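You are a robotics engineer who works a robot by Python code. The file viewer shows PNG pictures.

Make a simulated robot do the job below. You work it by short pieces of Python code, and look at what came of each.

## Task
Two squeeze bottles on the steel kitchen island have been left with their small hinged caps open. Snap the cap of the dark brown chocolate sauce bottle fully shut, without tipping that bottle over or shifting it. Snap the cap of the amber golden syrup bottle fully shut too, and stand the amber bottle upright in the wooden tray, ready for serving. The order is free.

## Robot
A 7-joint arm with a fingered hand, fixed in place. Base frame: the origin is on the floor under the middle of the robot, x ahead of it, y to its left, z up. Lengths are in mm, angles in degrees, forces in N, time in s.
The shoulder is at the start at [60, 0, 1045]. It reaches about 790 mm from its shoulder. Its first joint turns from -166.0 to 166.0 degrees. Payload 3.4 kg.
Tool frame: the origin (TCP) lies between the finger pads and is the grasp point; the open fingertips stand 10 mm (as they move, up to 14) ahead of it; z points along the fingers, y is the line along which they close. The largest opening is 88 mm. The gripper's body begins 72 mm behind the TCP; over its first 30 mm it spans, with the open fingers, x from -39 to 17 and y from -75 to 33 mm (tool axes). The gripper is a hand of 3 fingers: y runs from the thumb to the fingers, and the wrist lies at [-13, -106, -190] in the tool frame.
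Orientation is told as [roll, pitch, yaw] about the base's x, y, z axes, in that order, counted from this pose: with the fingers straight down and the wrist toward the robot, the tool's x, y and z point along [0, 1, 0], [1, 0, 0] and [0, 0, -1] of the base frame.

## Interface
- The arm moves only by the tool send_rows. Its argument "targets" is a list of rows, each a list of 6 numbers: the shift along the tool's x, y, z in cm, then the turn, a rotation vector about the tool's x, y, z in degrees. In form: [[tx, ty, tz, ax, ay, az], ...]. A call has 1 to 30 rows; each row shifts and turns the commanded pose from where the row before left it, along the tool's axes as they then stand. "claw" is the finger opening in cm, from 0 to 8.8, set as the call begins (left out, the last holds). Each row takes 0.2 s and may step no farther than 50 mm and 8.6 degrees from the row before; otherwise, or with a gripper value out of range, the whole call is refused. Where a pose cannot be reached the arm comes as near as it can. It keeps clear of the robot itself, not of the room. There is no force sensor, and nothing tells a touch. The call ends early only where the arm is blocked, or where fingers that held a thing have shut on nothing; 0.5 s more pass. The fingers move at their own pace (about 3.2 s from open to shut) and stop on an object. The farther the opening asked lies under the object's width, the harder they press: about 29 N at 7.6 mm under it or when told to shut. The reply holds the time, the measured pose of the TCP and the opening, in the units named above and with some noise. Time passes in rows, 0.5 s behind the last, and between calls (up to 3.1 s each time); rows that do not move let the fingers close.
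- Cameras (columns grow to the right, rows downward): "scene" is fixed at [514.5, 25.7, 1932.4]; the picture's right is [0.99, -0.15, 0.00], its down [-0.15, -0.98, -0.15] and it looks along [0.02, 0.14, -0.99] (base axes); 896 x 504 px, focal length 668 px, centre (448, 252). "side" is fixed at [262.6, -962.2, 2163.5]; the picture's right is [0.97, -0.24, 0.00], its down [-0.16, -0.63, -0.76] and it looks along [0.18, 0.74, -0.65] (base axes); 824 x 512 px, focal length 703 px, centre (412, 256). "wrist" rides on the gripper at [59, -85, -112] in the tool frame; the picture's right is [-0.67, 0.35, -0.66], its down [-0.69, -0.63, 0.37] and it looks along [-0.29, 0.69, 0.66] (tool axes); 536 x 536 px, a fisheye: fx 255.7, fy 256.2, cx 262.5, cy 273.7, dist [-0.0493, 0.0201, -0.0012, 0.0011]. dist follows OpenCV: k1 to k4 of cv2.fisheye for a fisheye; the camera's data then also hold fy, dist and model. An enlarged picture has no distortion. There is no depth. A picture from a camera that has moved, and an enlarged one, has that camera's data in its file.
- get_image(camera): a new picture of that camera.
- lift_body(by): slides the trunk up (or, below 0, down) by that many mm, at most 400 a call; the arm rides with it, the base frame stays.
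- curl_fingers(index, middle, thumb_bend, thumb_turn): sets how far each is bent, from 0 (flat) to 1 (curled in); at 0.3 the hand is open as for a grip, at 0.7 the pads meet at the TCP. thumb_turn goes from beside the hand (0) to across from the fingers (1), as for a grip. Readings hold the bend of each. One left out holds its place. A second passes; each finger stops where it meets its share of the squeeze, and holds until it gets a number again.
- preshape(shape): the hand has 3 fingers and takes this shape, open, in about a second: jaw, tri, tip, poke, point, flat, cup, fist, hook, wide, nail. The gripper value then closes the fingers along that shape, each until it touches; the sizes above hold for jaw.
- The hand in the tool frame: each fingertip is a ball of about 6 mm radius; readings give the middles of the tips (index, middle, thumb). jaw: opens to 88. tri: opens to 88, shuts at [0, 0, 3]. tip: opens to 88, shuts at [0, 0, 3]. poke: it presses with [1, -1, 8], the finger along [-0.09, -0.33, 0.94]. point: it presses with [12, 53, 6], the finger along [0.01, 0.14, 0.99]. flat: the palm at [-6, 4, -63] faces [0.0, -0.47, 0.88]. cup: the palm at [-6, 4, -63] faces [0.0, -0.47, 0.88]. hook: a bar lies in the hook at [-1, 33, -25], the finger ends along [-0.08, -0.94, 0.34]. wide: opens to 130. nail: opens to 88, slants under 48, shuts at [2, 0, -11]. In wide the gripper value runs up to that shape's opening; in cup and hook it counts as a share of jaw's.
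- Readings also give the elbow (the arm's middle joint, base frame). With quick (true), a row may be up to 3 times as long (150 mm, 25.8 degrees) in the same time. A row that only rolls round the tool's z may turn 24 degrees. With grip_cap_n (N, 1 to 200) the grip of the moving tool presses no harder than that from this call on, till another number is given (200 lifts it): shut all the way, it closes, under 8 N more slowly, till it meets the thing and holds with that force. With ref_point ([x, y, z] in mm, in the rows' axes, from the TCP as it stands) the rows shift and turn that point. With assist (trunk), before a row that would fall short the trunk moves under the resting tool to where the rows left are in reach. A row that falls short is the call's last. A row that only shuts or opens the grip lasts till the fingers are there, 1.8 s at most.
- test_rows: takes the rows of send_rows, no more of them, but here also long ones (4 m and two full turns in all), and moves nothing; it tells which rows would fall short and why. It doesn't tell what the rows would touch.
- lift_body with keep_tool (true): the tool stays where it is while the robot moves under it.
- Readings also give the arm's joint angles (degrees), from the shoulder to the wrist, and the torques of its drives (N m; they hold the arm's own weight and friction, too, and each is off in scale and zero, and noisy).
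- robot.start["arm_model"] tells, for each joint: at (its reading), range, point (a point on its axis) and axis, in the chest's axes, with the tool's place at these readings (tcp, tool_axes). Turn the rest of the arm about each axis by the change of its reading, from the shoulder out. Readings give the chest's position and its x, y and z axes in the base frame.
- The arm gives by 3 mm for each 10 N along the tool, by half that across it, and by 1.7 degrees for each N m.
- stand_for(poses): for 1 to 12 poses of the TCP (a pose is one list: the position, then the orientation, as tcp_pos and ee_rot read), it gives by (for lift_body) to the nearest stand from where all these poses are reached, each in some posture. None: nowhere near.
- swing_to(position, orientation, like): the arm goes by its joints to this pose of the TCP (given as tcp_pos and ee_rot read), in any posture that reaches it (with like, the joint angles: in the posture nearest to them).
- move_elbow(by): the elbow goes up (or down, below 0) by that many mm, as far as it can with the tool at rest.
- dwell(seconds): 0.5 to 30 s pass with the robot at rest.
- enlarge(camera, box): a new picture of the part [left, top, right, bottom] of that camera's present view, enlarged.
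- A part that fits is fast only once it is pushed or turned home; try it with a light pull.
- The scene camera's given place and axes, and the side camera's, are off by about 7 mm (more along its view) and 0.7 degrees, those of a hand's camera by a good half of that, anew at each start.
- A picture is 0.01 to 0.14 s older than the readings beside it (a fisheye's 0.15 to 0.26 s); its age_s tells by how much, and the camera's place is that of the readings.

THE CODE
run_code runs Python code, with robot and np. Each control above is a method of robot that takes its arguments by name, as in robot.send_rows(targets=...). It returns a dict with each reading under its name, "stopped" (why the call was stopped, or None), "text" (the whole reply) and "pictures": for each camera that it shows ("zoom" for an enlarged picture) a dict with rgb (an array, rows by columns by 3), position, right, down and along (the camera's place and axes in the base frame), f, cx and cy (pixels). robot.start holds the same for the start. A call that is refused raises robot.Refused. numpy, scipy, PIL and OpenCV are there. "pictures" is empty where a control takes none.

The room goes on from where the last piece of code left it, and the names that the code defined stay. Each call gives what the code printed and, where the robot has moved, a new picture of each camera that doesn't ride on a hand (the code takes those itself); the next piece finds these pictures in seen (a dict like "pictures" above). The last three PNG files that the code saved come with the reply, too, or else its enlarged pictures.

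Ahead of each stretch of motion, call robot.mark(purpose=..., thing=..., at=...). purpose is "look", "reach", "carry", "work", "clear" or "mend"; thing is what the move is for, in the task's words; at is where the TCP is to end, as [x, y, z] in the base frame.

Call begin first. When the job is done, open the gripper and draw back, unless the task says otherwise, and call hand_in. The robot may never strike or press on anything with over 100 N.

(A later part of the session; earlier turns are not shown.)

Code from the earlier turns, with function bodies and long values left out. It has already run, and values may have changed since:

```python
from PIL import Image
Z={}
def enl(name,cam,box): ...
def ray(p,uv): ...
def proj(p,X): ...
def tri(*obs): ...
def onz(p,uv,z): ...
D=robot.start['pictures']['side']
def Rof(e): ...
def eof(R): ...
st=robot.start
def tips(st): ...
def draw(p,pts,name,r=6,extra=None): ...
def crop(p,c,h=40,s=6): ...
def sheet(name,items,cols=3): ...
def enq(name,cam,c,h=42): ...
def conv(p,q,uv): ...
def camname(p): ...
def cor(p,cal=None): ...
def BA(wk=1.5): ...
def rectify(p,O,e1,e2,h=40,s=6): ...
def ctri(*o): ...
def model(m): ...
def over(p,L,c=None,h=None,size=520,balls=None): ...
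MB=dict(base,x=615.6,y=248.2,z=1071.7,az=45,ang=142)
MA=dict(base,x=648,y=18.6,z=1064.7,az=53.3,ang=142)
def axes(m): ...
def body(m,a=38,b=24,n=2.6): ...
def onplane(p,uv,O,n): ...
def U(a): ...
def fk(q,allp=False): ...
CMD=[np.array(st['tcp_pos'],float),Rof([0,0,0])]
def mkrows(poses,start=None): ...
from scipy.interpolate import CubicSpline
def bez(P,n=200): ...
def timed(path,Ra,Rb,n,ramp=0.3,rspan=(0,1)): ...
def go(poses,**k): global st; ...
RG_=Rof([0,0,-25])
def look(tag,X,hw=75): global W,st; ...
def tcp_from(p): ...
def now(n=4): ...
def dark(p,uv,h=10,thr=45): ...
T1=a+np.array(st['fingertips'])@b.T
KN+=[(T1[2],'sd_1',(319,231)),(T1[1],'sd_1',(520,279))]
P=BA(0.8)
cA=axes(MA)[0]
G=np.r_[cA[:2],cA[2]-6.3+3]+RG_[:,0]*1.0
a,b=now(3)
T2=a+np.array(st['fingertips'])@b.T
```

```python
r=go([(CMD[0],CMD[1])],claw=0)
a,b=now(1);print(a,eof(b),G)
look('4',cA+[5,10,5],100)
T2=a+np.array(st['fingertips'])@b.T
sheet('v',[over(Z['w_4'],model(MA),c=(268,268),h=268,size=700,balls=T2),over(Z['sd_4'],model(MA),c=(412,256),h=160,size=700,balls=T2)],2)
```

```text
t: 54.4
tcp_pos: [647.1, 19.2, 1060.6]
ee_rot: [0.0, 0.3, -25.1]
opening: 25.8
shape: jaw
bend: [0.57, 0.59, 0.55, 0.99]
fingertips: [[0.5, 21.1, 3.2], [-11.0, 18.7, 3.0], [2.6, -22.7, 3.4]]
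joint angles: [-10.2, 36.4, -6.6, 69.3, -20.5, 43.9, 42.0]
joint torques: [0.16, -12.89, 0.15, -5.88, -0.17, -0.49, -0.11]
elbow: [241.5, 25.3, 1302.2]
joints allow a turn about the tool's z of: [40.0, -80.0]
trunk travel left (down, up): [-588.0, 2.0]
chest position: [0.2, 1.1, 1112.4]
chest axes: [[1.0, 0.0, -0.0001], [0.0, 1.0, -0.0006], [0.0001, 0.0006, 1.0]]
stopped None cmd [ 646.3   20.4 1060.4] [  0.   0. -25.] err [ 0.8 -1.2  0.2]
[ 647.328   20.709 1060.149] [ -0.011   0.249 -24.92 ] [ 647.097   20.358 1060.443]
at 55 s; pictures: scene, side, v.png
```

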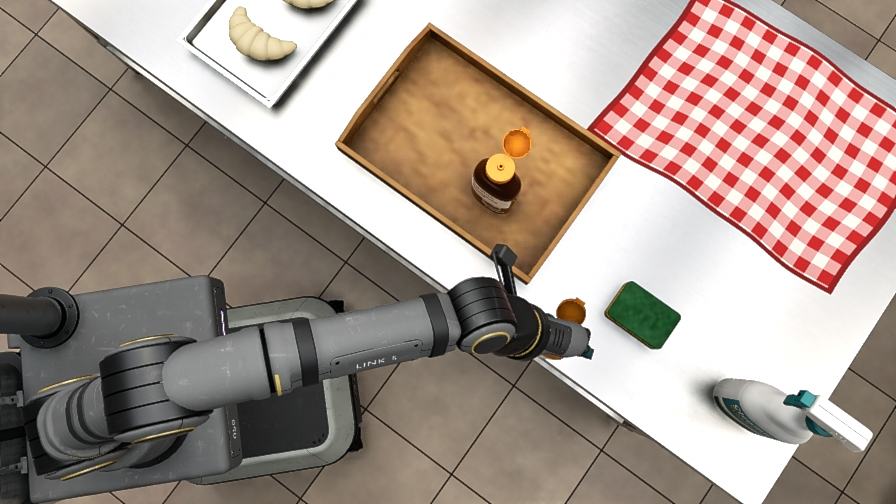

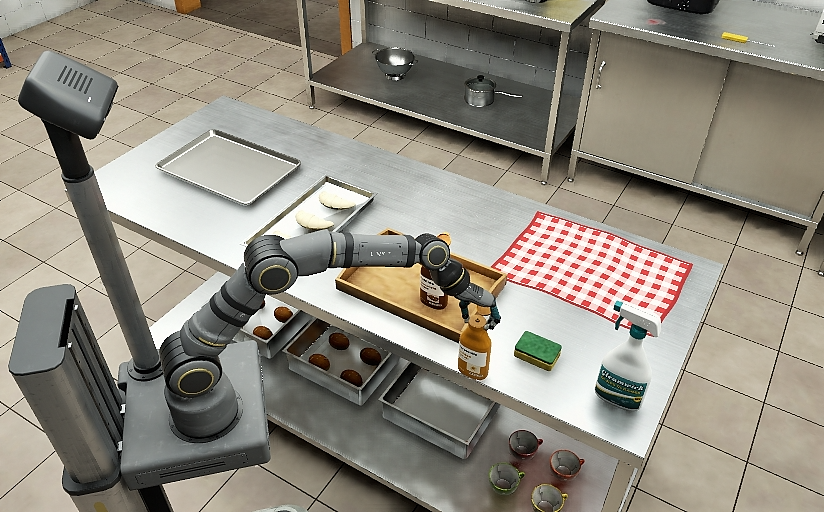

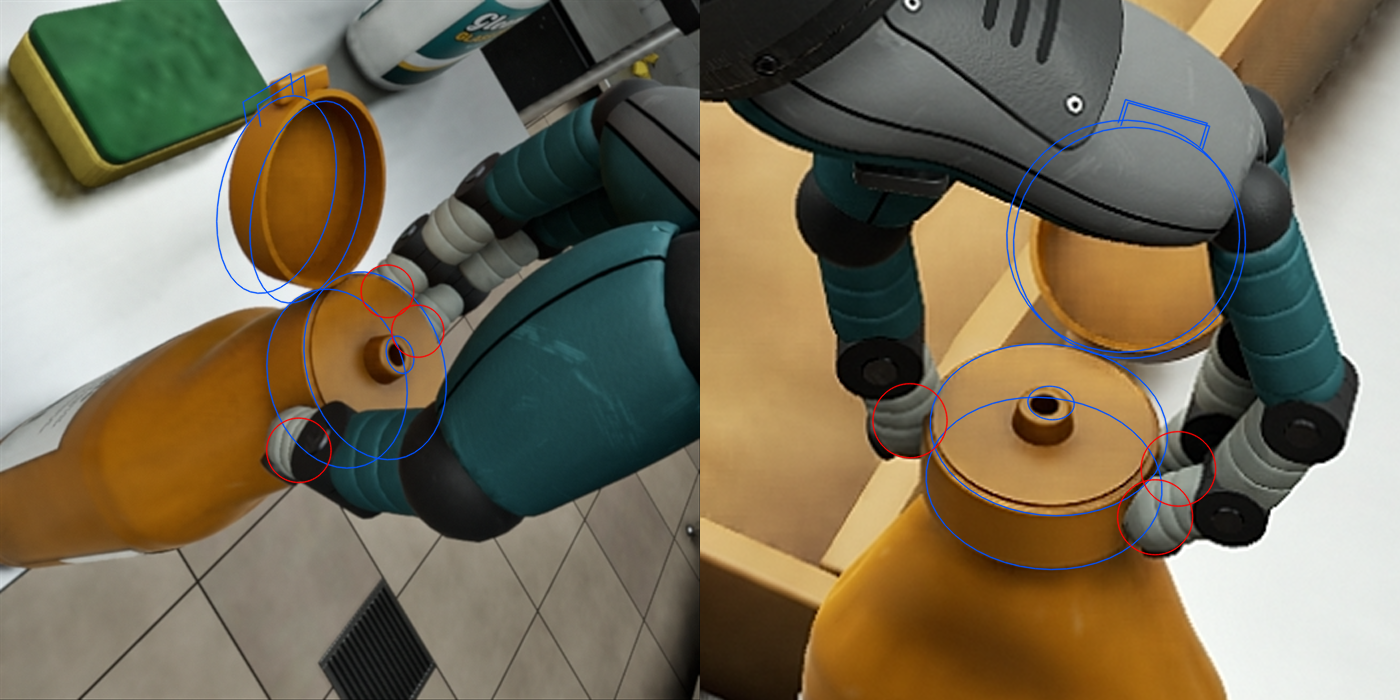

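```python
look('4b',cA+[5,10,5],100)
print(dark(Z['w_4'],(303,272),12),dark(Z['w_4b'],(303,272),12))
robot.mark(purpose='carry',thing='amber golden syrup bottle',at=[533.,331.,1067.5])
r=go(timed(bez([CMD[0],CMD[0]+[0,0,8],CMD[0]+[3,6,15]]),CMD[1],CMD[1],4))
a,b=now(4);print(a,eof(b))
look('5',cA+[5,10,5]+[3,6,15],100)
enl('sd_a5','side',[430,292,520,382])
T2=a+np.array(st['fingertips'])@b.T
sheet('v',[Z['w_4b']['rgb'],Z['w_5']['rgb']],2)
print(dark(Z['w_5'],(303,272),12))
```

```text
(np.float64(302.6294117647059), np.float64(272.3058823529412)) (np.float64(310.53846153846155), np.float64(277.2923076923077))
t: 60.3
tcp_pos: [650.7, 26.0, 1074.8]
ee_rot: [0.0, 0.2, -25.1]
opening: 24.4
shape: jaw
bend: [0.58, 0.58, 0.6, 1.0]
fingertips: [[0.5, 21.1, 3.2], [-9.8, 20.4, 3.0], [-3.4, -22.2, 1.0]]
joint angles: [-10.6, 36.7, -6.3, 66.1, -20.2, 46.9, 41.5]
joint torques: [-0.84, -15.06, -0.34, -7.21, -0.36, -0.69, -0.03]
elbow: [242.5, 29.8, 1305.3]
joints allow a turn about the tool's z of: [40.0, -80.0]
trunk travel left (down, up): [-588.0, 2.0]
chest position: [0.6, 1.1, 1112.4]
chest axes: [[1.0, 0.0, -0.0004], [0.0, 1.0, -0.0007], [0.0004, 0.0007, 1.0]]
stopped None cmd [ 649.3   26.4 1075.4] [  0.   0. -25.] err [ 1.4 -0.4 -0.6]
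[ 650.49    27.505 1075.159] [ -0.024   0.233 -24.958]
sd_a5 (512, 824, 3) {'position': array([ 262.6, -962.2, 2163.5]), 'right': array([ 0.97 , -0.242,  0.   ]), 'down': array([-0.157, -0.631, -0.759]), 'along': array([ 0.183,  0.737, -0.651]), 'f': 4001.3, 'cx': 53.6, 'cy': -204.8, 'age_s': 0.041}
(np.float64(306.66438356164383), np.float64(274.71232876712327))
at 62 s; pictures: scene, side, sd_a5.png, v.png
```

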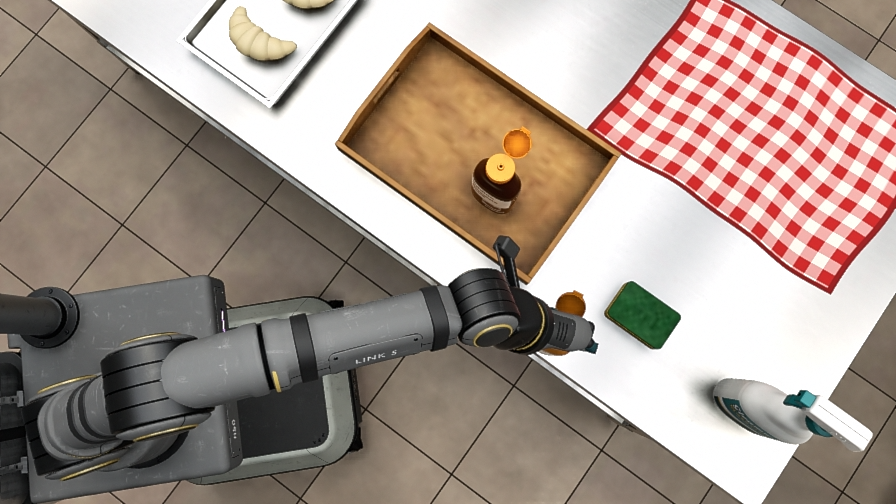

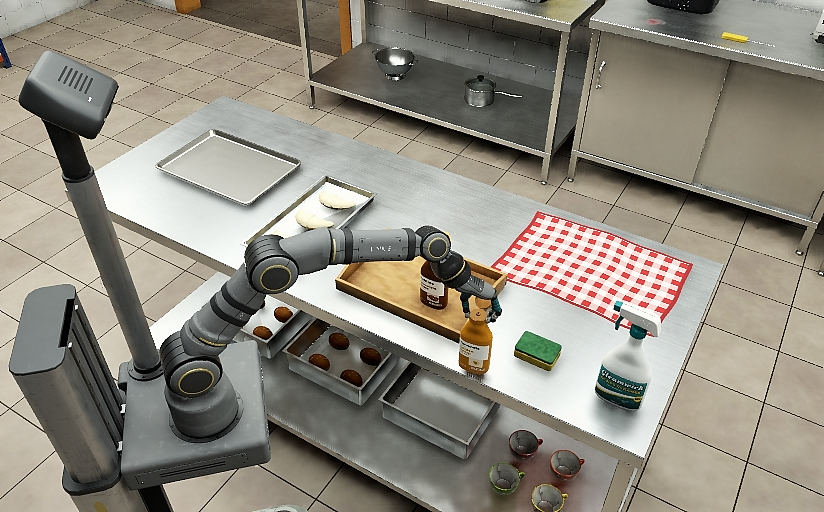

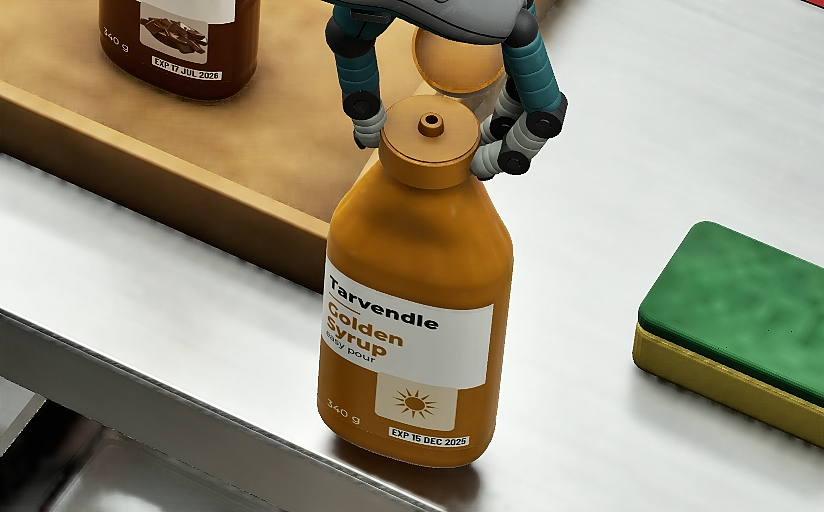

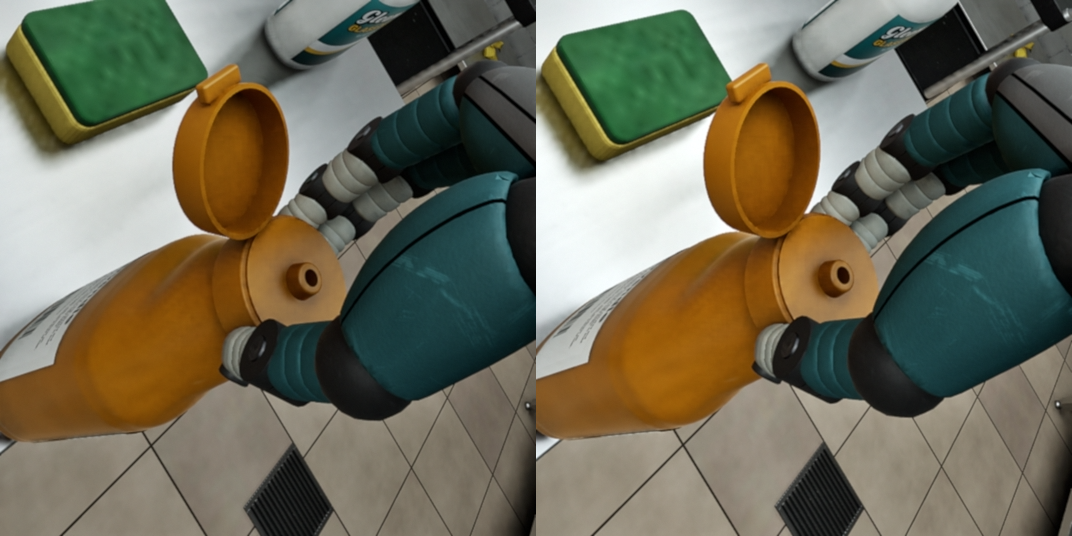

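```python
E1=U(135);E2=U(45);TO=np.r_[P['t2'][:2],0]
def tr(a,b,z): return TO+a*E1+b*E2+[0,0,z]
def spl(Wp,n=300):
    Wp=np.array(Wp,float);s=np.r_[0,np.cumsum(np.linalg.norm(np.diff(Wp,axis=0),axis=1))]
    return CubicSpline(s,Wp,bc_type='natural')(np.linspace(0,s[-1],n))
path=spl([CMD[0],tr(-54,-32,1105),tr(-20,-6,1122),tr(50,5,1125),tr(124,9,1125),tr(190,28,1123),tr(230,68,1113),tr(242,84,1092),tr(243,85,1075)])
RP=Rof([0,0,-10])
ps=timed(path,CMD[1],RP,22,rspan=(0.3,0.95))
def foot(c,az,a=35.5,b=23,n=2.6):
    t=np.linspace(0,2*np.pi,73)[:,None];f=lambda x:np.sign(x)*abs(x)**(2/n)
    return np.r_[c[:2],0]+a*f(np.cos(t))*U(az+90)+b*f(np.sin(t))*U(az)
from scipy.spatial.distance import cdist
fb=foot(axes(MB)[0],45);ok=True
for p,Rr in ps:
    f=foot(p,eof(Rr)[2]+77);e1=(f-TO)@E1;e2=(f-TO)@E2;bot=p[2]-162
    d=cdist(f,fb).min();overwall=e1.max()>-5 and e2.max()>-5 and (e1.min()<13 or e2.min()<13)
    print(p.round(),round(d),overwall,round(bot-933))
    if d<18 or (overwall and bot-933<14): ok=False
t=robot.test_rows(targets=mkrows(ps))['text'];print(t,ok)
if ok and t.startswith('every'):
    r=go(ps)
    a,b=now(4);print(a,eof(b))
    look('6',a+[5,10,8],100)
    sheet('v',[Z['w_5']['rgb'],Z['w_6']['rgb']],2)
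    enq('sd_6b','side',proj(cor(D),a-[0,0,80])[0],50);Image.fromarray(Z['sd_6b']['rgb']).save('sd.png')
```

```text
[ 650.   27. 1077.] 159 False -18
[ 652.   29. 1083.] 157 False -12
[ 654.   32. 1091.] 154 False -4
[ 658.   39. 1103.] 148 False 8
[ 659.   53. 1113.] 134 False 18
[ 655.   73. 1120.] 113 True 25
[ 646.   97. 1124.] 89 True 29
[ 631.  118. 1125.] 67 True 30
[ 614.  138. 1125.] 51 True 30
[ 596.  156. 1125.] 40 True 30
[ 578.  176. 1125.] 33 True 30
[ 561.  196. 1125.] 27 True 30
[ 546.  216. 1124.] 23 True 29
[ 533.  239. 1123.] 20 True 28
[ 526.  264. 1123.] 21 True 28
[ 526.  290. 1121.] 27 False 26
[ 528.  310. 1114.] 35 False 19
[ 530.  325. 1104.] 43 False 9
[ 531.  332. 1093.] 48 False -2
[ 531.  334. 1083.] 49 False -12
[ 531.  334. 1077.] 49 False -18
[ 531.  334. 1075.] 49 False -20
every row is in reach
fingertips at the last pose, as now bent (base frame): [[552.0, 347.0, 1072.0], [549.0, 320.0, 1073.0], [513.0, 333.0, 1073.0]] True
t: 69.9
tcp_pos: [533.1, 333.1, 1073.7]
ee_rot: [-0.2, 0.2, -9.9]
opening: 24.5
shape: jaw
bend: [0.57, 0.59, 0.6, 1.0]
fingertips: [[0.5, 21.1, 3.2], [-9.9, 17.9, 1.8], [-3.3, -21.8, 2.2]]
joint angles: [-44.0, 38.2, -2.5, 63.6, -32.0, 58.2, 64.6]
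joint torques: [-0.05, -16.07, -0.25, -6.74, -0.69, -0.53, -0.06]
elbow: [196.9, 132.0, 1295.8]
joints allow a turn about the tool's z of: [30.0, -110.0]
trunk travel left (down, up): [-588.0, 2.0]
chest position: [-0.1, 1.1, 1112.3]
chest axes: [[1.0, 0.0, -0.0001], [0.0, 1.0, -0.0014], [0.0001, 0.0014, 1.0]]
stopped None cmd [ 530.7  333.7 1075. ] [  0.   0. -10.] err [ 2.4 -0.6 -1.3]
[ 531.711  334.038 1073.799] [-0.216  0.323 -9.836]
at 72 s; pictures: scene, side, v.png, sd.png
```

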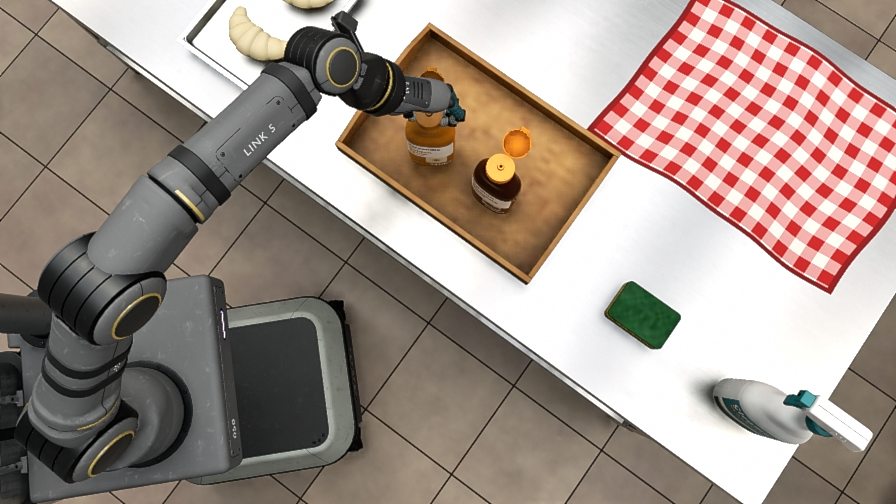

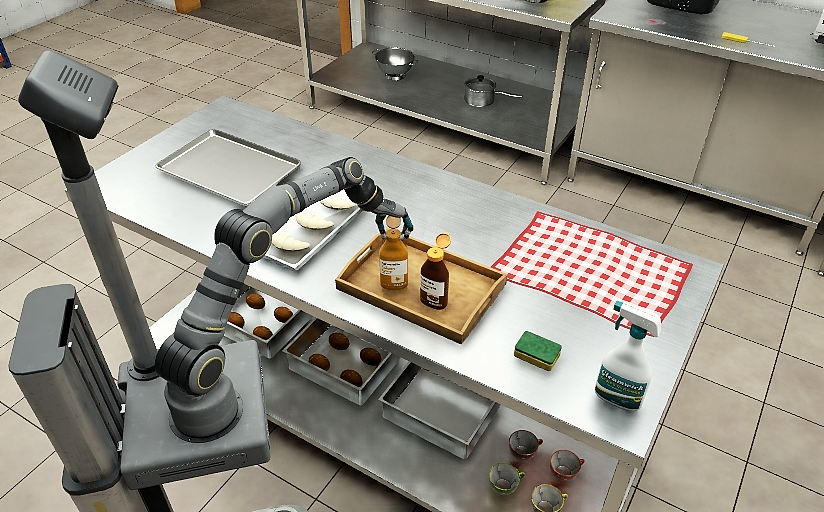

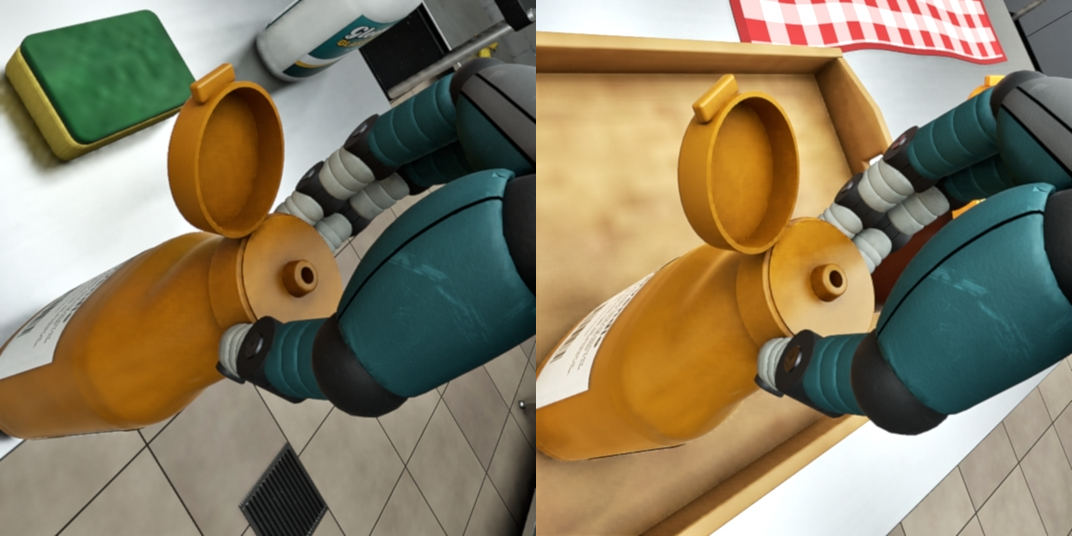

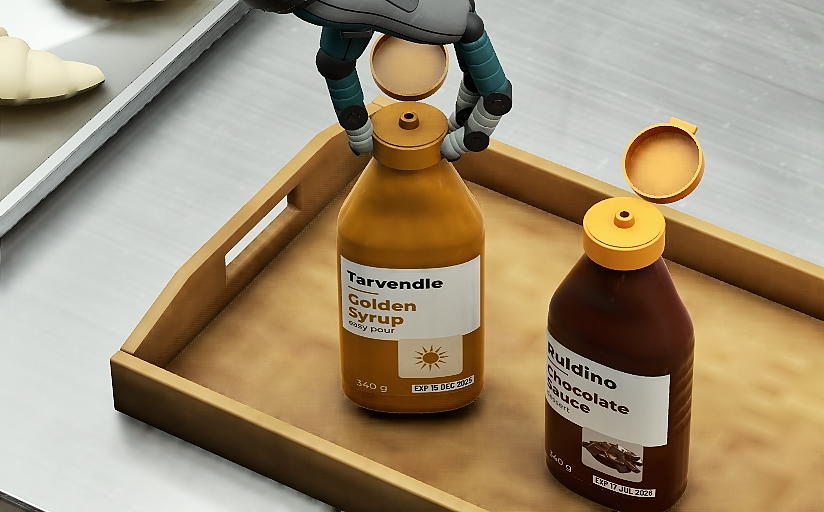

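```python
X,e=ctri(('sd_6b',dark(Z['sd_6b'],(409,117),6)),('w_6',dark(Z['w_6'],(299,279),12)));print(X,e)
dz=float(np.clip(X[2]-P['bs'][2],3,8))+1.5
r=go(timed(bez([CMD[0],CMD[0]-[0,0,dz]]),CMD[1],CMD[1],3))
a,b=now(4);print(a,eof(b))
look('7',a+[5,10,8],100)
enq('sd_7b','side',proj(cor(D),a-[0,0,75])[0],50)
Xp=X-[0,0,dz-1.5]
X7,e=ctri(('sd_7b',dark(Z['sd_7b'],proj(cor(Z['sd_7b']),Xp)[0],7)),('w_7',dark(Z['w_7'],proj(cor(Z['w_7']),Xp)[0],12)));print(X7,e)
MA2=dict(MA,x=X7[0],y=X7[1],z=X7[2]-5.7,az=73)
sheet('v',[over(Z[n],model(MA2)+body(MA2,35,22.5),size=600) for n in ['w_7','sd_7b','sc_7']])
```

```text
[ 531.307  334.588 1082.493] [0.7159083332939153, 0.7159083332938161]
t: 76.0
tcp_pos: [533.0, 334.1, 1068.9]
ee_rot: [-0.1, 0.3, -9.8]
opening: 23.3
shape: jaw
bend: [0.54, 0.62, 0.6, 1.0]
fingertips: [[12.7, 22.2, 3.4], [-13.0, 16.3, 1.8], [0.9, -18.6, 2.2]]
joint angles: [-44.1, 38.4, -2.6, 64.4, -32.2, 57.4, 65.2]
joint torques: [0.37, -13.8, -0.31, -6.14, -0.6, -0.4, -0.11]
elbow: [197.1, 130.4, 1294.7]
joints allow a turn about the tool's z of: [30.0, -110.0]
trunk travel left (down, up): [-588.0, 2.0]
chest position: [-0.4, 1.0, 1112.3]
chest axes: [[1.0, 0.0, 0.0002], [0.0, 1.0, -0.0013], [-0.0002, 0.0013, 1.0]]
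stopped None cmd [ 530.7  333.7 1067.9] [  0.   0. -10.] err [2.3 0.4 1. ]
[ 531.103  334.458 1068.824] [-0.183  0.285 -9.844]
[ 532.199  338.286 1076.339] [0.33109761416331207, 0.33109761416344846]
at 77 s; pictures: scene, side, v.png
```

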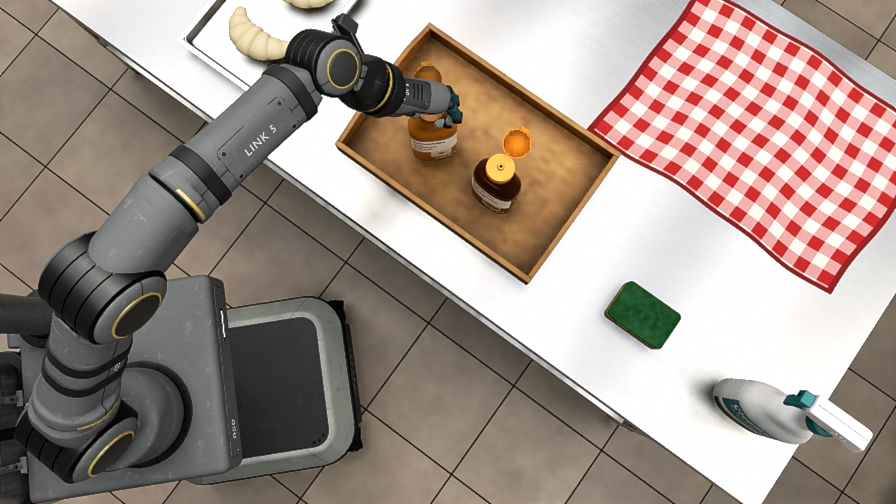

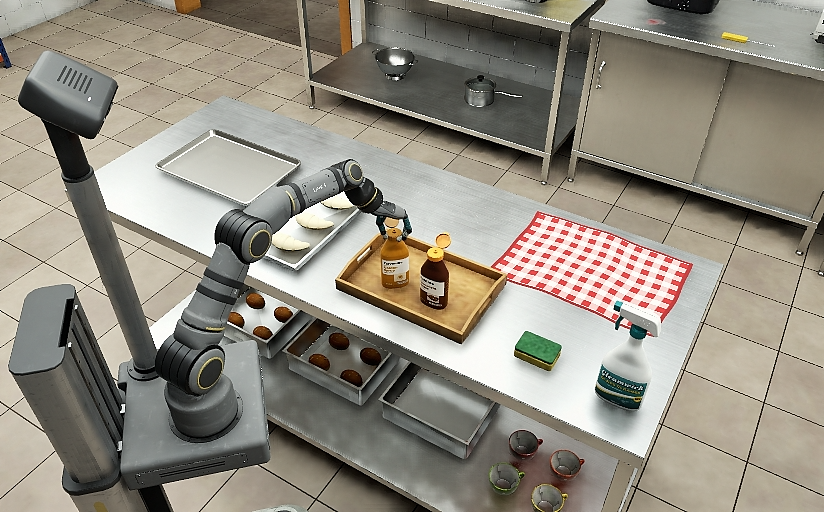

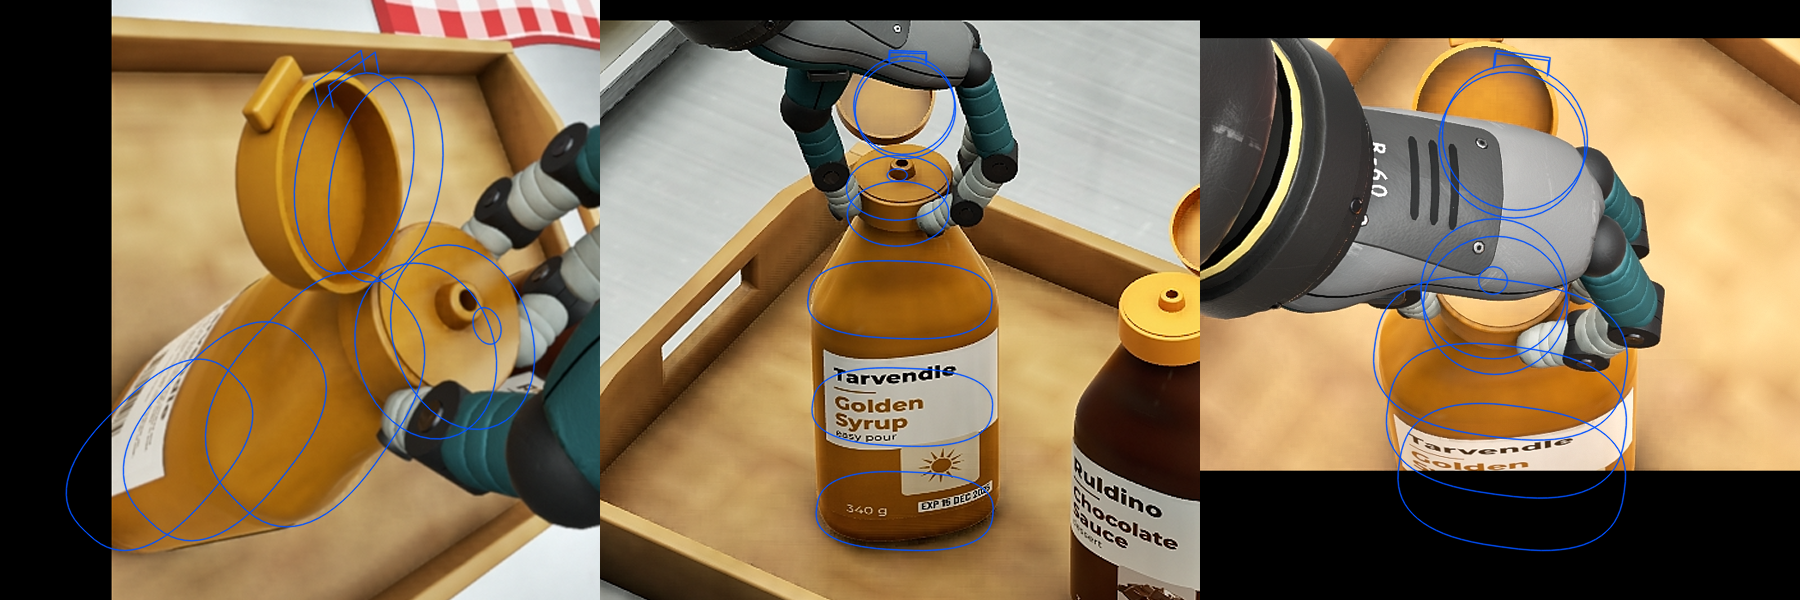

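```python
robot.mark(purpose='clear',thing='amber golden syrup bottle',at=[float(a) for a in CMD[0]])
r=go([(CMD[0],CMD[1])],claw=6.4)
a,b=now(4);print(a,eof(b))
look('8',a+[5,18,8],100)
enq('sd_8b','side',proj(cor(D),a-[0,0,75])[0],50)
Xp=np.array([533,343,1077.])
sheet('v',[crop(Z[n],proj(cor(Z[n]),Xp)[0],100,3) for n in ['w_8','sd_8','sc_8']])
```

```text
t: 78.9
tcp_pos: [533.9, 334.5, 1069.1]
ee_rot: [-0.2, 0.2, -9.8]
opening: 65.5
shape: jaw
bend: [0.41, 0.41, 0.4, 0.99]
fingertips: [[6.6, 37.9, 3.2], [-8.6, 37.6, 3.8], [-0.3, -39.2, 3.0]]
joint angles: [-44.2, 38.5, -2.6, 64.4, -32.2, 57.3, 65.2]
joint torques: [-0.12, -13.31, 0.1, -5.32, -0.37, -0.27, -0.09]
elbow: [198.4, 130.1, 1293.6]
joints allow a turn about the tool's z of: [30.0, -110.0]
trunk travel left (down, up): [-588.0, 2.0]
chest position: [-0.4, 0.9, 1112.3]
chest axes: [[1.0, 0.0, 0.0002], [0.0, 1.0, -0.0012], [-0.0002, 0.0012, 1.0]]
stopped None cmd [ 530.7  333.7 1067.9] [  0.   0. -10.] err [3.2 0.8 1.2]
[ 532.697  335.017 1067.518] [-0.215  0.28  -9.886]
at 80 s; pictures: scene, side, v.png
```

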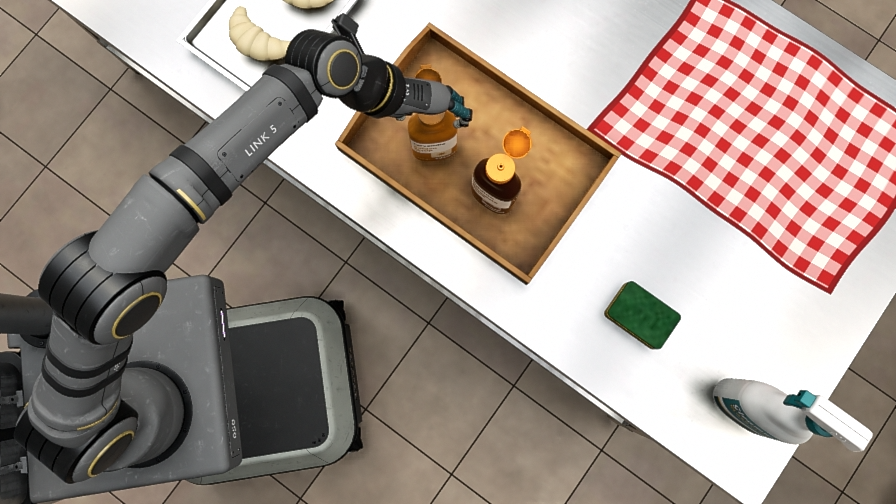

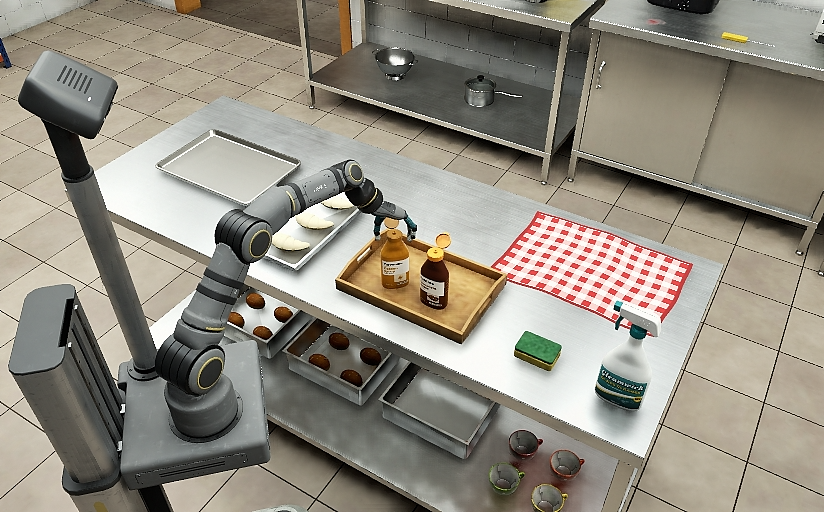

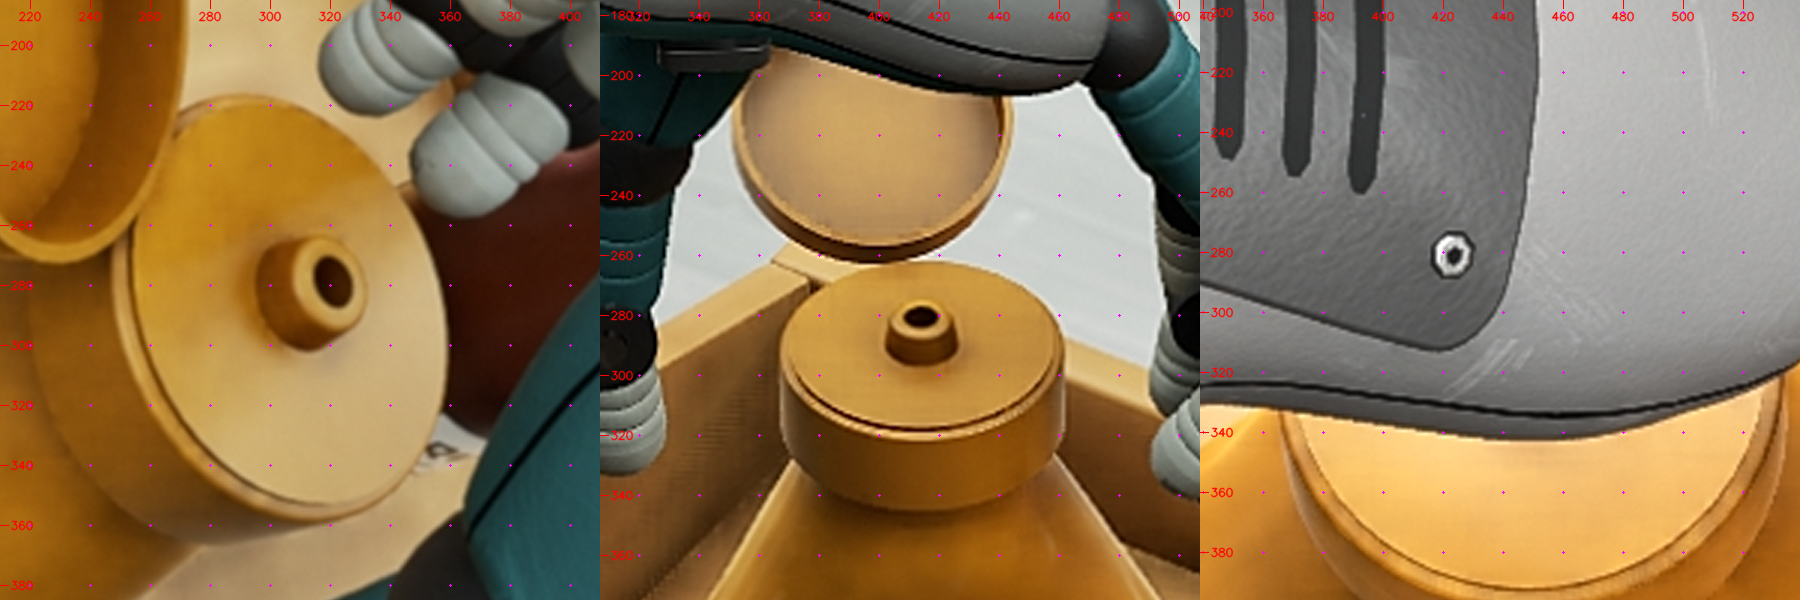

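```python
X8,e=ctri(('sd_8',(413.5,280.5)),('w_8',(320.5,278)));print(X8,e)
MA2=dict(MA,x=X8[0],y=X8[1],z=X8[2]-5.7,az=86,ang=141)
T2=a+np.array(st['fingertips'])@b.T
sheet('v',[over(Z[n],model(MA2),size=600,balls=T2) for n in ['w_8','sd_8','sc_8']]+[over(Z[n],model(MA2)+body(MA2,35,22.5),size=600,balls=T2) for n in ['w_8','sd_8b','sc_8']])
```

```text
[ 535.621  340.657 1076.728] [1.0478232429157077, 1.0478232429160301]
at 80 s; pictures: v.png
```

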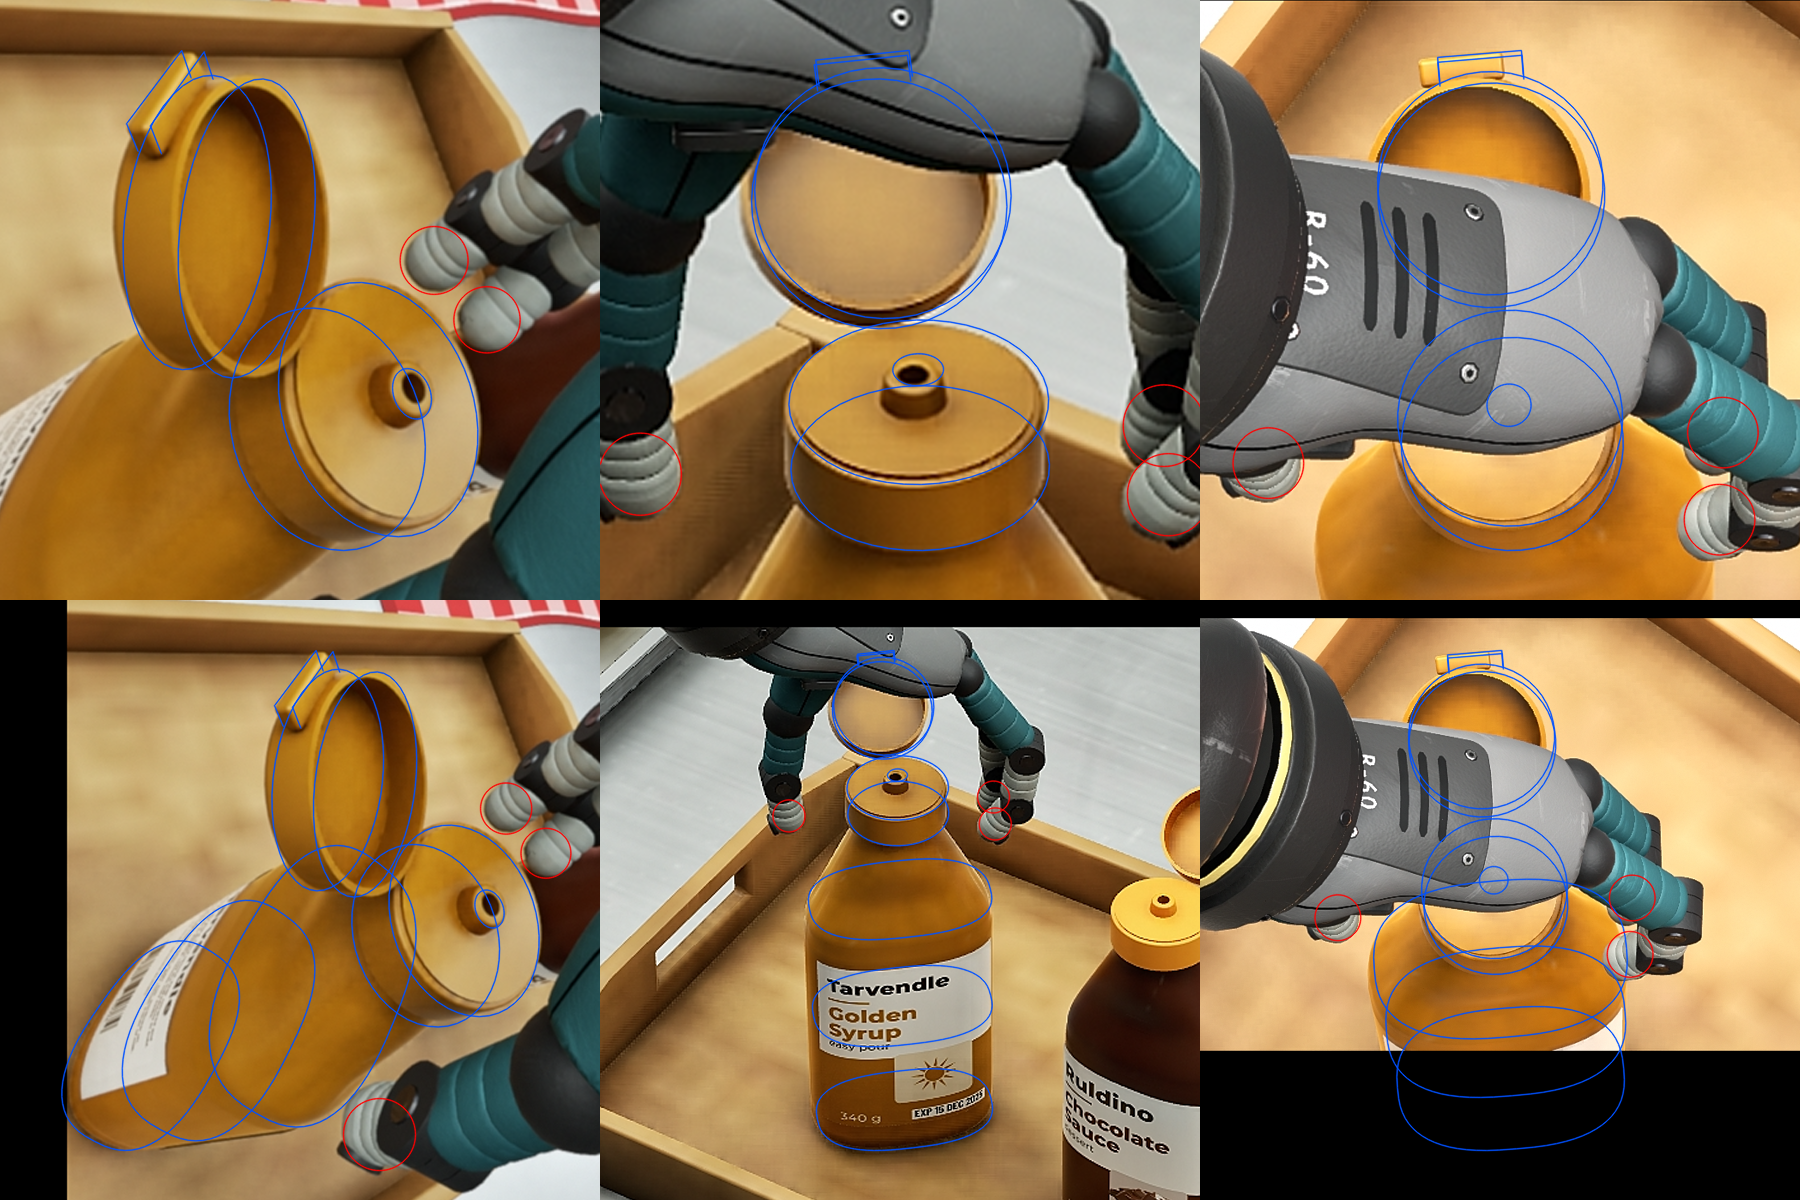

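```python
MA2.update(x=534.9,y=340.5,z=1070.8,az=87.5)
sheet('v',[crop(Z['sd_8'],(510,260),100,3),crop(Z['sc_8'],(630,320),100,3),crop(Z['w_8'],(400,170),100,3)])
Image.fromarray(Z['W8']['rgb']).save('w.png')
```

```text
at 80 s; pictures: v.png, w.png
```

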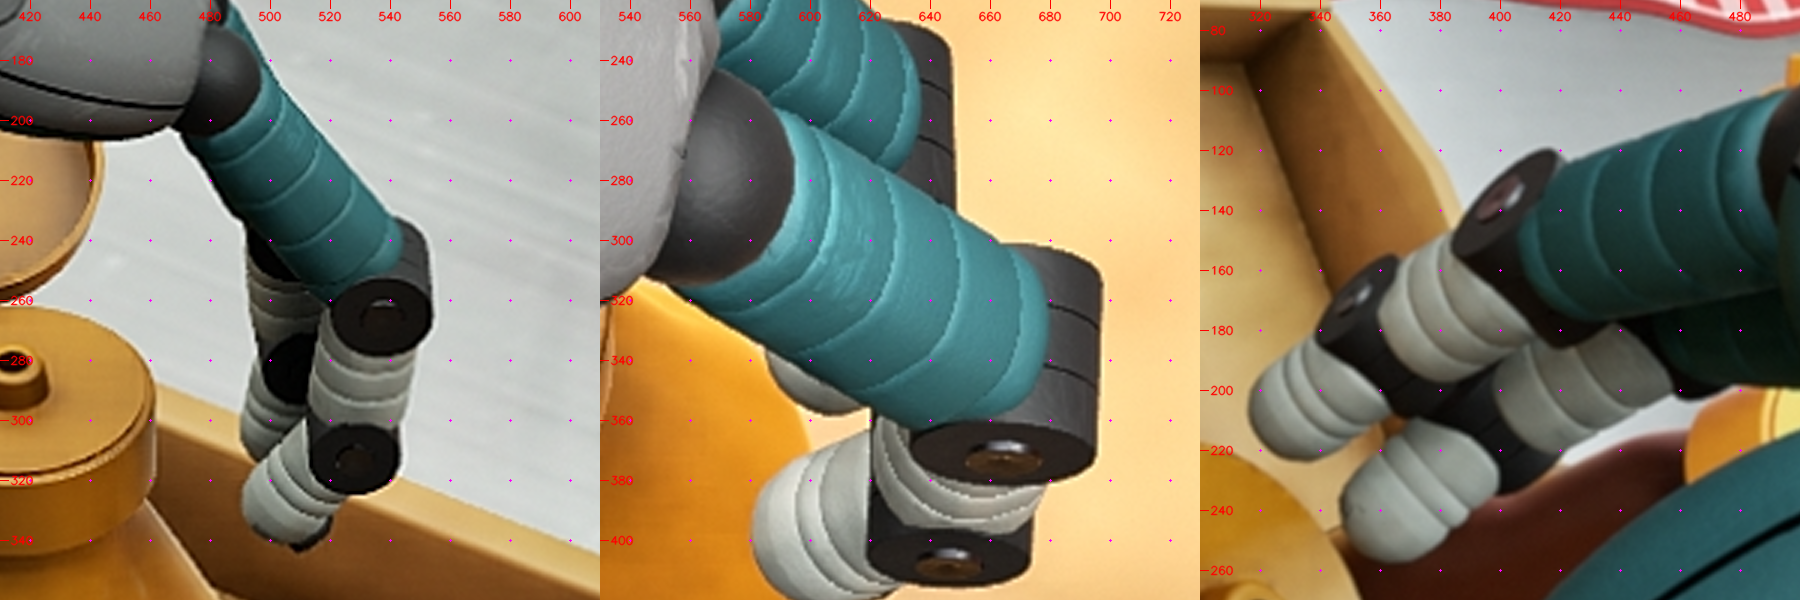

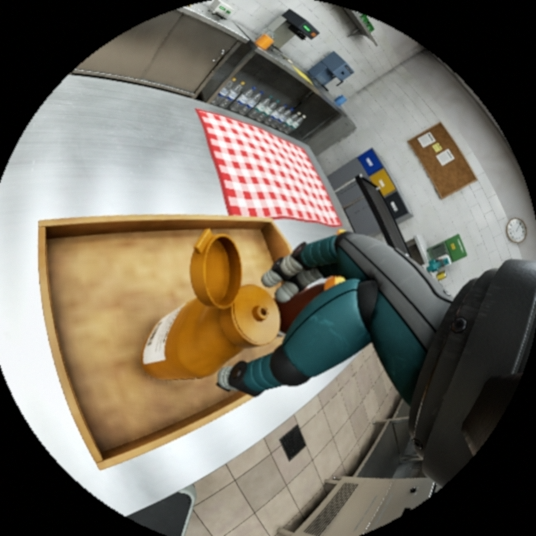

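```python
for nm,o in [('mPIPside',[('sd_8',(537,266)),('sc_8',(664,372))]),('mDIPside',[('sd_8',(528,313)),('sc_8',(646,406))]),('mtip',[('sd_8',(506,326)),('sc_8',(608,393)),('w_8',(366,238))]),
 ('itip',[('sd_8',(506,300)),('sc_8',(610,331)),('w_8',(336,204))]),('iDIP',[('sd_8',(511,273)),('w_8',(366,183))]),('iPIP',[('sc_8',(617,255)),('w_8',(415,152))])]:
    X,e=ctri(*o);print(nm,((X-a)@b).round(1),np.round(e,1))
```

```text
mPIPside [-16.6  48.6 -31.7] [0.2 0.2]
mDIPside [-15.8  45.3  -7.4] [0.2 0.2]
mtip [-9.3 37.3  3.3] [0.8 0.6 1.1]
itip [ 5.6 37.8  2.6] [0.4 1.  1. ]
iDIP [  6.6  40.4 -10.3] [0.4 0.4]
iPIP [  9.3  37.9 -32.5] [0. 0.]
at 80 s; pictures: none, as the robot has not moved
```

```python
MT=np.array([-9,37.4,3.5])
CH={'m':([MT,[-9.3,45.3,-7.4],[-10,48.6,-31.7],[-12,28,-73]],[6,6.3,7.5]),
    'i':([[6,37.8,3],[7,40.4,-10.3],[9,38,-32.5],[11,20,-70]],[6,6.3,7.5]),
    't':([[0,-39,3],[0,-39,-17],[0,-33,-47],[5,-35,-75]],[6.5,8,15])}
def loc(m,p):
    c,u,v,w=axes(m);return c+p[0]*u+p[1]*v+p[2]*w
def unloc(m,X):
    c,u,v,w=axes(m);return (np.array(X)-c)@np.c_[u,v,w]
def lidpts(m,ang):
    t=np.linspace(0,2*np.pi,90,endpoint=False);L=[]
    for r_,n_ in [(19,0),(19,3.5),(19,7)]+[(k,7) for k in np.arange(1,19,1.5)]:
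        L.append(np.c_[m['hu']+r_*np.cos(t),r_*np.sin(t),0*t+n_])
    L.append(np.array([[d,v,n] for d in (39,40,41.3) for v in np.linspace(-7,7,15) for n in (4,7)]))
    L=np.vstack(L);a_=np.radians(ang)
    Q=np.c_[m['hu']-L[:,0]*np.cos(a_)+L[:,2]*np.sin(a_),L[:,1],L[:,0]*np.sin(a_)+L[:,2]*np.cos(a_)]
    c,u,v,w=axes(m);return c+Q@np.array([u,v,w])
def botpts(m):
    t=np.linspace(0,2*np.pi,60);c,u,v,w=axes(m)
    L=[np.c_[a_*np.cos(t),b_*np.sin(t),0*t+z] for a_,b_,z in [(4,4,6),(10,10,0),(19,19,0),(19,19,-6),(19,19,-12),(19,23,-25),(21,29,-38),(22,34,-52),(23,35,-65)]]
    return c+np.vstack(L)@np.array([u,v,w])
def clear(p,Rr,pts):
    Q=(pts-p)@Rr;out={}
    for k,(J,rad) in CH.items():
        J=np.array(J,float);best=1e9
        for i in range(3):
            d=J[i+1]-J[i];s=np.clip((Q-J[i])@d/(d@d),0,1)
            best=min(best,np.linalg.norm(Q-J[i]-s[:,None]*d,axis=1).min()-rad[i])
        out[k]=round(float(best),1)
    return out
def tippose(m,p,yaw,pitch=0):
    Rr=Rof([0,pitch,yaw]);return (loc(m,p)-Rr@MT,Rr)
def arcpt(m,th,d,v=0,n=13):
    a_=np.radians(th);return np.array([m['hu']-d*np.cos(a_)+n*np.sin(a_),v,d*np.sin(a_)+n*np.cos(a_)])
def prof(n,ramp=0.3):
    t=(np.arange(n)+.5)/n;v=np.minimum(1,np.minimum(t,1-t)/ramp);return np.cumsum(v)/v.sum()
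t0=unloc(MA2,a+b@MT);print(t0)
Wp=np.array([list(t0)+[-10],[12,-42,0,8],[43,-34,2,28],[59,-17,3,44],[60,-2,4,52]])
sp=spl(Wp,1001)
PS=[tippose(MA2,sp[int(round(f*1000))][:3],sp[int(round(f*1000))][3]) for f in prof(12)]
for p,Rr in PS: print(unloc(MA2,p+Rr@MT).round(),eof(Rr)[2].round(),clear(p,Rr,np.vstack([lidpts(MA2,141),botpts(MA2)])),clear(p,Rr,np.vstack([lidpts(MB,141),botpts(MB)])))
for th in [152,146,141,135,125,110,90,70,50,30,15,5,0]:
    d=np.interp(th,[0,120],[28,35]);p,Rr=tippose(MA2,arcpt(MA2,th,d,-2),52)
    ang=max(th-20,-5)
    while ang<141 and min(clear(p,Rr,lidpts(MA2,ang+.5)).values())>=0: ang+=.5
    print(th,ang,arcpt(MA2,th,d).round(1),clear(p,Rr,lidpts(MA2,ang)),clear(p,Rr,botpts(MA2)))
print(robot.test_rows(targets=mkrows(PS))['text'])
```

```text
[-19.318 -33.952  -6.931]
[-18. -35.  -7.] -9.0 {'m': 13.8, 'i': 11.8, 't': 14.8} {'m': 50.4, 'i': 65.3, 't': 119.9}
[-13. -36.  -5.] -6.0 {'m': 13.5, 'i': 12.8, 't': 13.9} {'m': 52.4, 'i': 68.1, 't': 120.4}
[ -5. -39.  -3.] -2.0 {'m': 14.5, 'i': 15.7, 't': 12.2} {'m': 56.6, 'i': 73.1, 't': 120.9}
[  7. -42.  -1.] 5.0 {'m': 17.2, 'i': 18.2, 't': 10.3} {'m': 65.0, 'i': 81.7, 't': 121.5}
[ 19. -42.   1.] 12.0 {'m': 20.9, 'i': 14.0, 't': 10.0} {'m': 75.4, 'i': 92.6, 't': 122.8}
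[ 31. -39.   2.] 20.0 {'m': 15.3, 'i': 10.7, 't': 11.1} {'m': 87.7, 'i': 104.6, 't': 124.7}
[ 42. -34.   2.] 28.0 {'m': 10.5, 'i': 10.1, 't': 12.9} {'m': 101.0, 'i': 117.1, 't': 126.7}
[ 53. -27.   2.] 36.0 {'m': 9.2, 'i': 9.9, 't': 14.9} {'m': 114.6, 'i': 129.6, 't': 128.4}
[ 59. -18.   3.] 44.0 {'m': 9.5, 'i': 9.9, 't': 17.8} {'m': 125.2, 'i': 140.1, 't': 129.9}
[60. -9.  4.] 48.0 {'m': 7.1, 'i': 10.3, 't': 21.2} {'m': 131.4, 'i': 146.2, 't': 131.2}
[60. -4.  4.] 51.0 {'m': 4.8, 'i': 9.8, 't': 23.7} {'m': 134.9, 'i': 149.6, 't': 132.1}
[60. -2.  4.] 52.0 {'m': 4.6, 'i': 9.8, 't': 24.6} {'m': 136.0, 'i': 150.7, 't': 132.4}
152 141.0 [56.3  0.   5. ] {'m': 0.9, 'i': 6.1, 't': 36.7} {'m': 31.7, 'i': 41.4, 't': 24.7}
146 140.5 [55.6  0.   8.8] {'m': -0.0, 'i': 5.4, 't': 37.2} {'m': 31.7, 'i': 41.3, 't': 25.6}
141 136.5 [54.7  0.  11.9] {'m': 0.2, 'i': 5.9, 't': 37.8} {'m': 31.7, 'i': 41.2, 't': 26.7}
135 132.0 [53.2  0.  15.6] {'m': 0.2, 'i': 6.2, 't': 38.8} {'m': 31.7, 'i': 40.9, 't': 28.3}
125 124.0 [50.   0.  21.2] {'m': 0.1, 'i': 6.6, 't': 40.9} {'m': 31.6, 'i': 40.3, 't': 31.5}
110 110.0 [43.3  0.  27.9] {'m': 0.0, 'i': 7.9, 't': 44.6} {'m': 31.0, 'i': 38.5, 't': 36.7}
90 90.0 [32.3  0.  33.2] {'m': 0.0, 'i': 9.0, 't': 48.3} {'m': 29.9, 'i': 35.1, 't': 43.2}
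70 70.0 [20.5  0.  34.6] {'m': 0.0, 'i': 8.7, 't': 50.7} {'m': 27.1, 'i': 31.2, 't': 48.7}
50 50.0 [ 9.4  0.  32. ] {'m': 0.0, 'i': 7.3, 't': 52.4} {'m': 20.6, 'i': 25.5, 't': 53.0}
30 30.0 [ 0.   0.  26.1] {'m': 0.0, 'i': 5.0, 't': 53.8} {'m': 14.2, 'i': 16.7, 't': 56.0}
15 15.0 [-5.2  0.  20. ] {'m': 0.0, 'i': 2.8, 't': 54.1} {'m': 8.1, 'i': 10.0, 't': 57.5}
5 5.0 [-7.8  0.  15.4] {'m': 0.0, 'i': 1.3, 't': 54.7} {'m': 4.2, 'i': 5.6, 't': 58.1}
0 0.0 [-8.7  0.  13. ] {'m': 0.0, 'i': 0.5, 't': 54.9} {'m': 2.6, 'i': 3.6, 't': 58.3}
every row is in reach
fingertips at the last pose, as now bent (base frame): [[531.0, 409.0, 1076.0], [542.0, 400.0, 1076.0], [488.0, 345.0, 1076.0]]
at 84 s; pictures: scene, side
```

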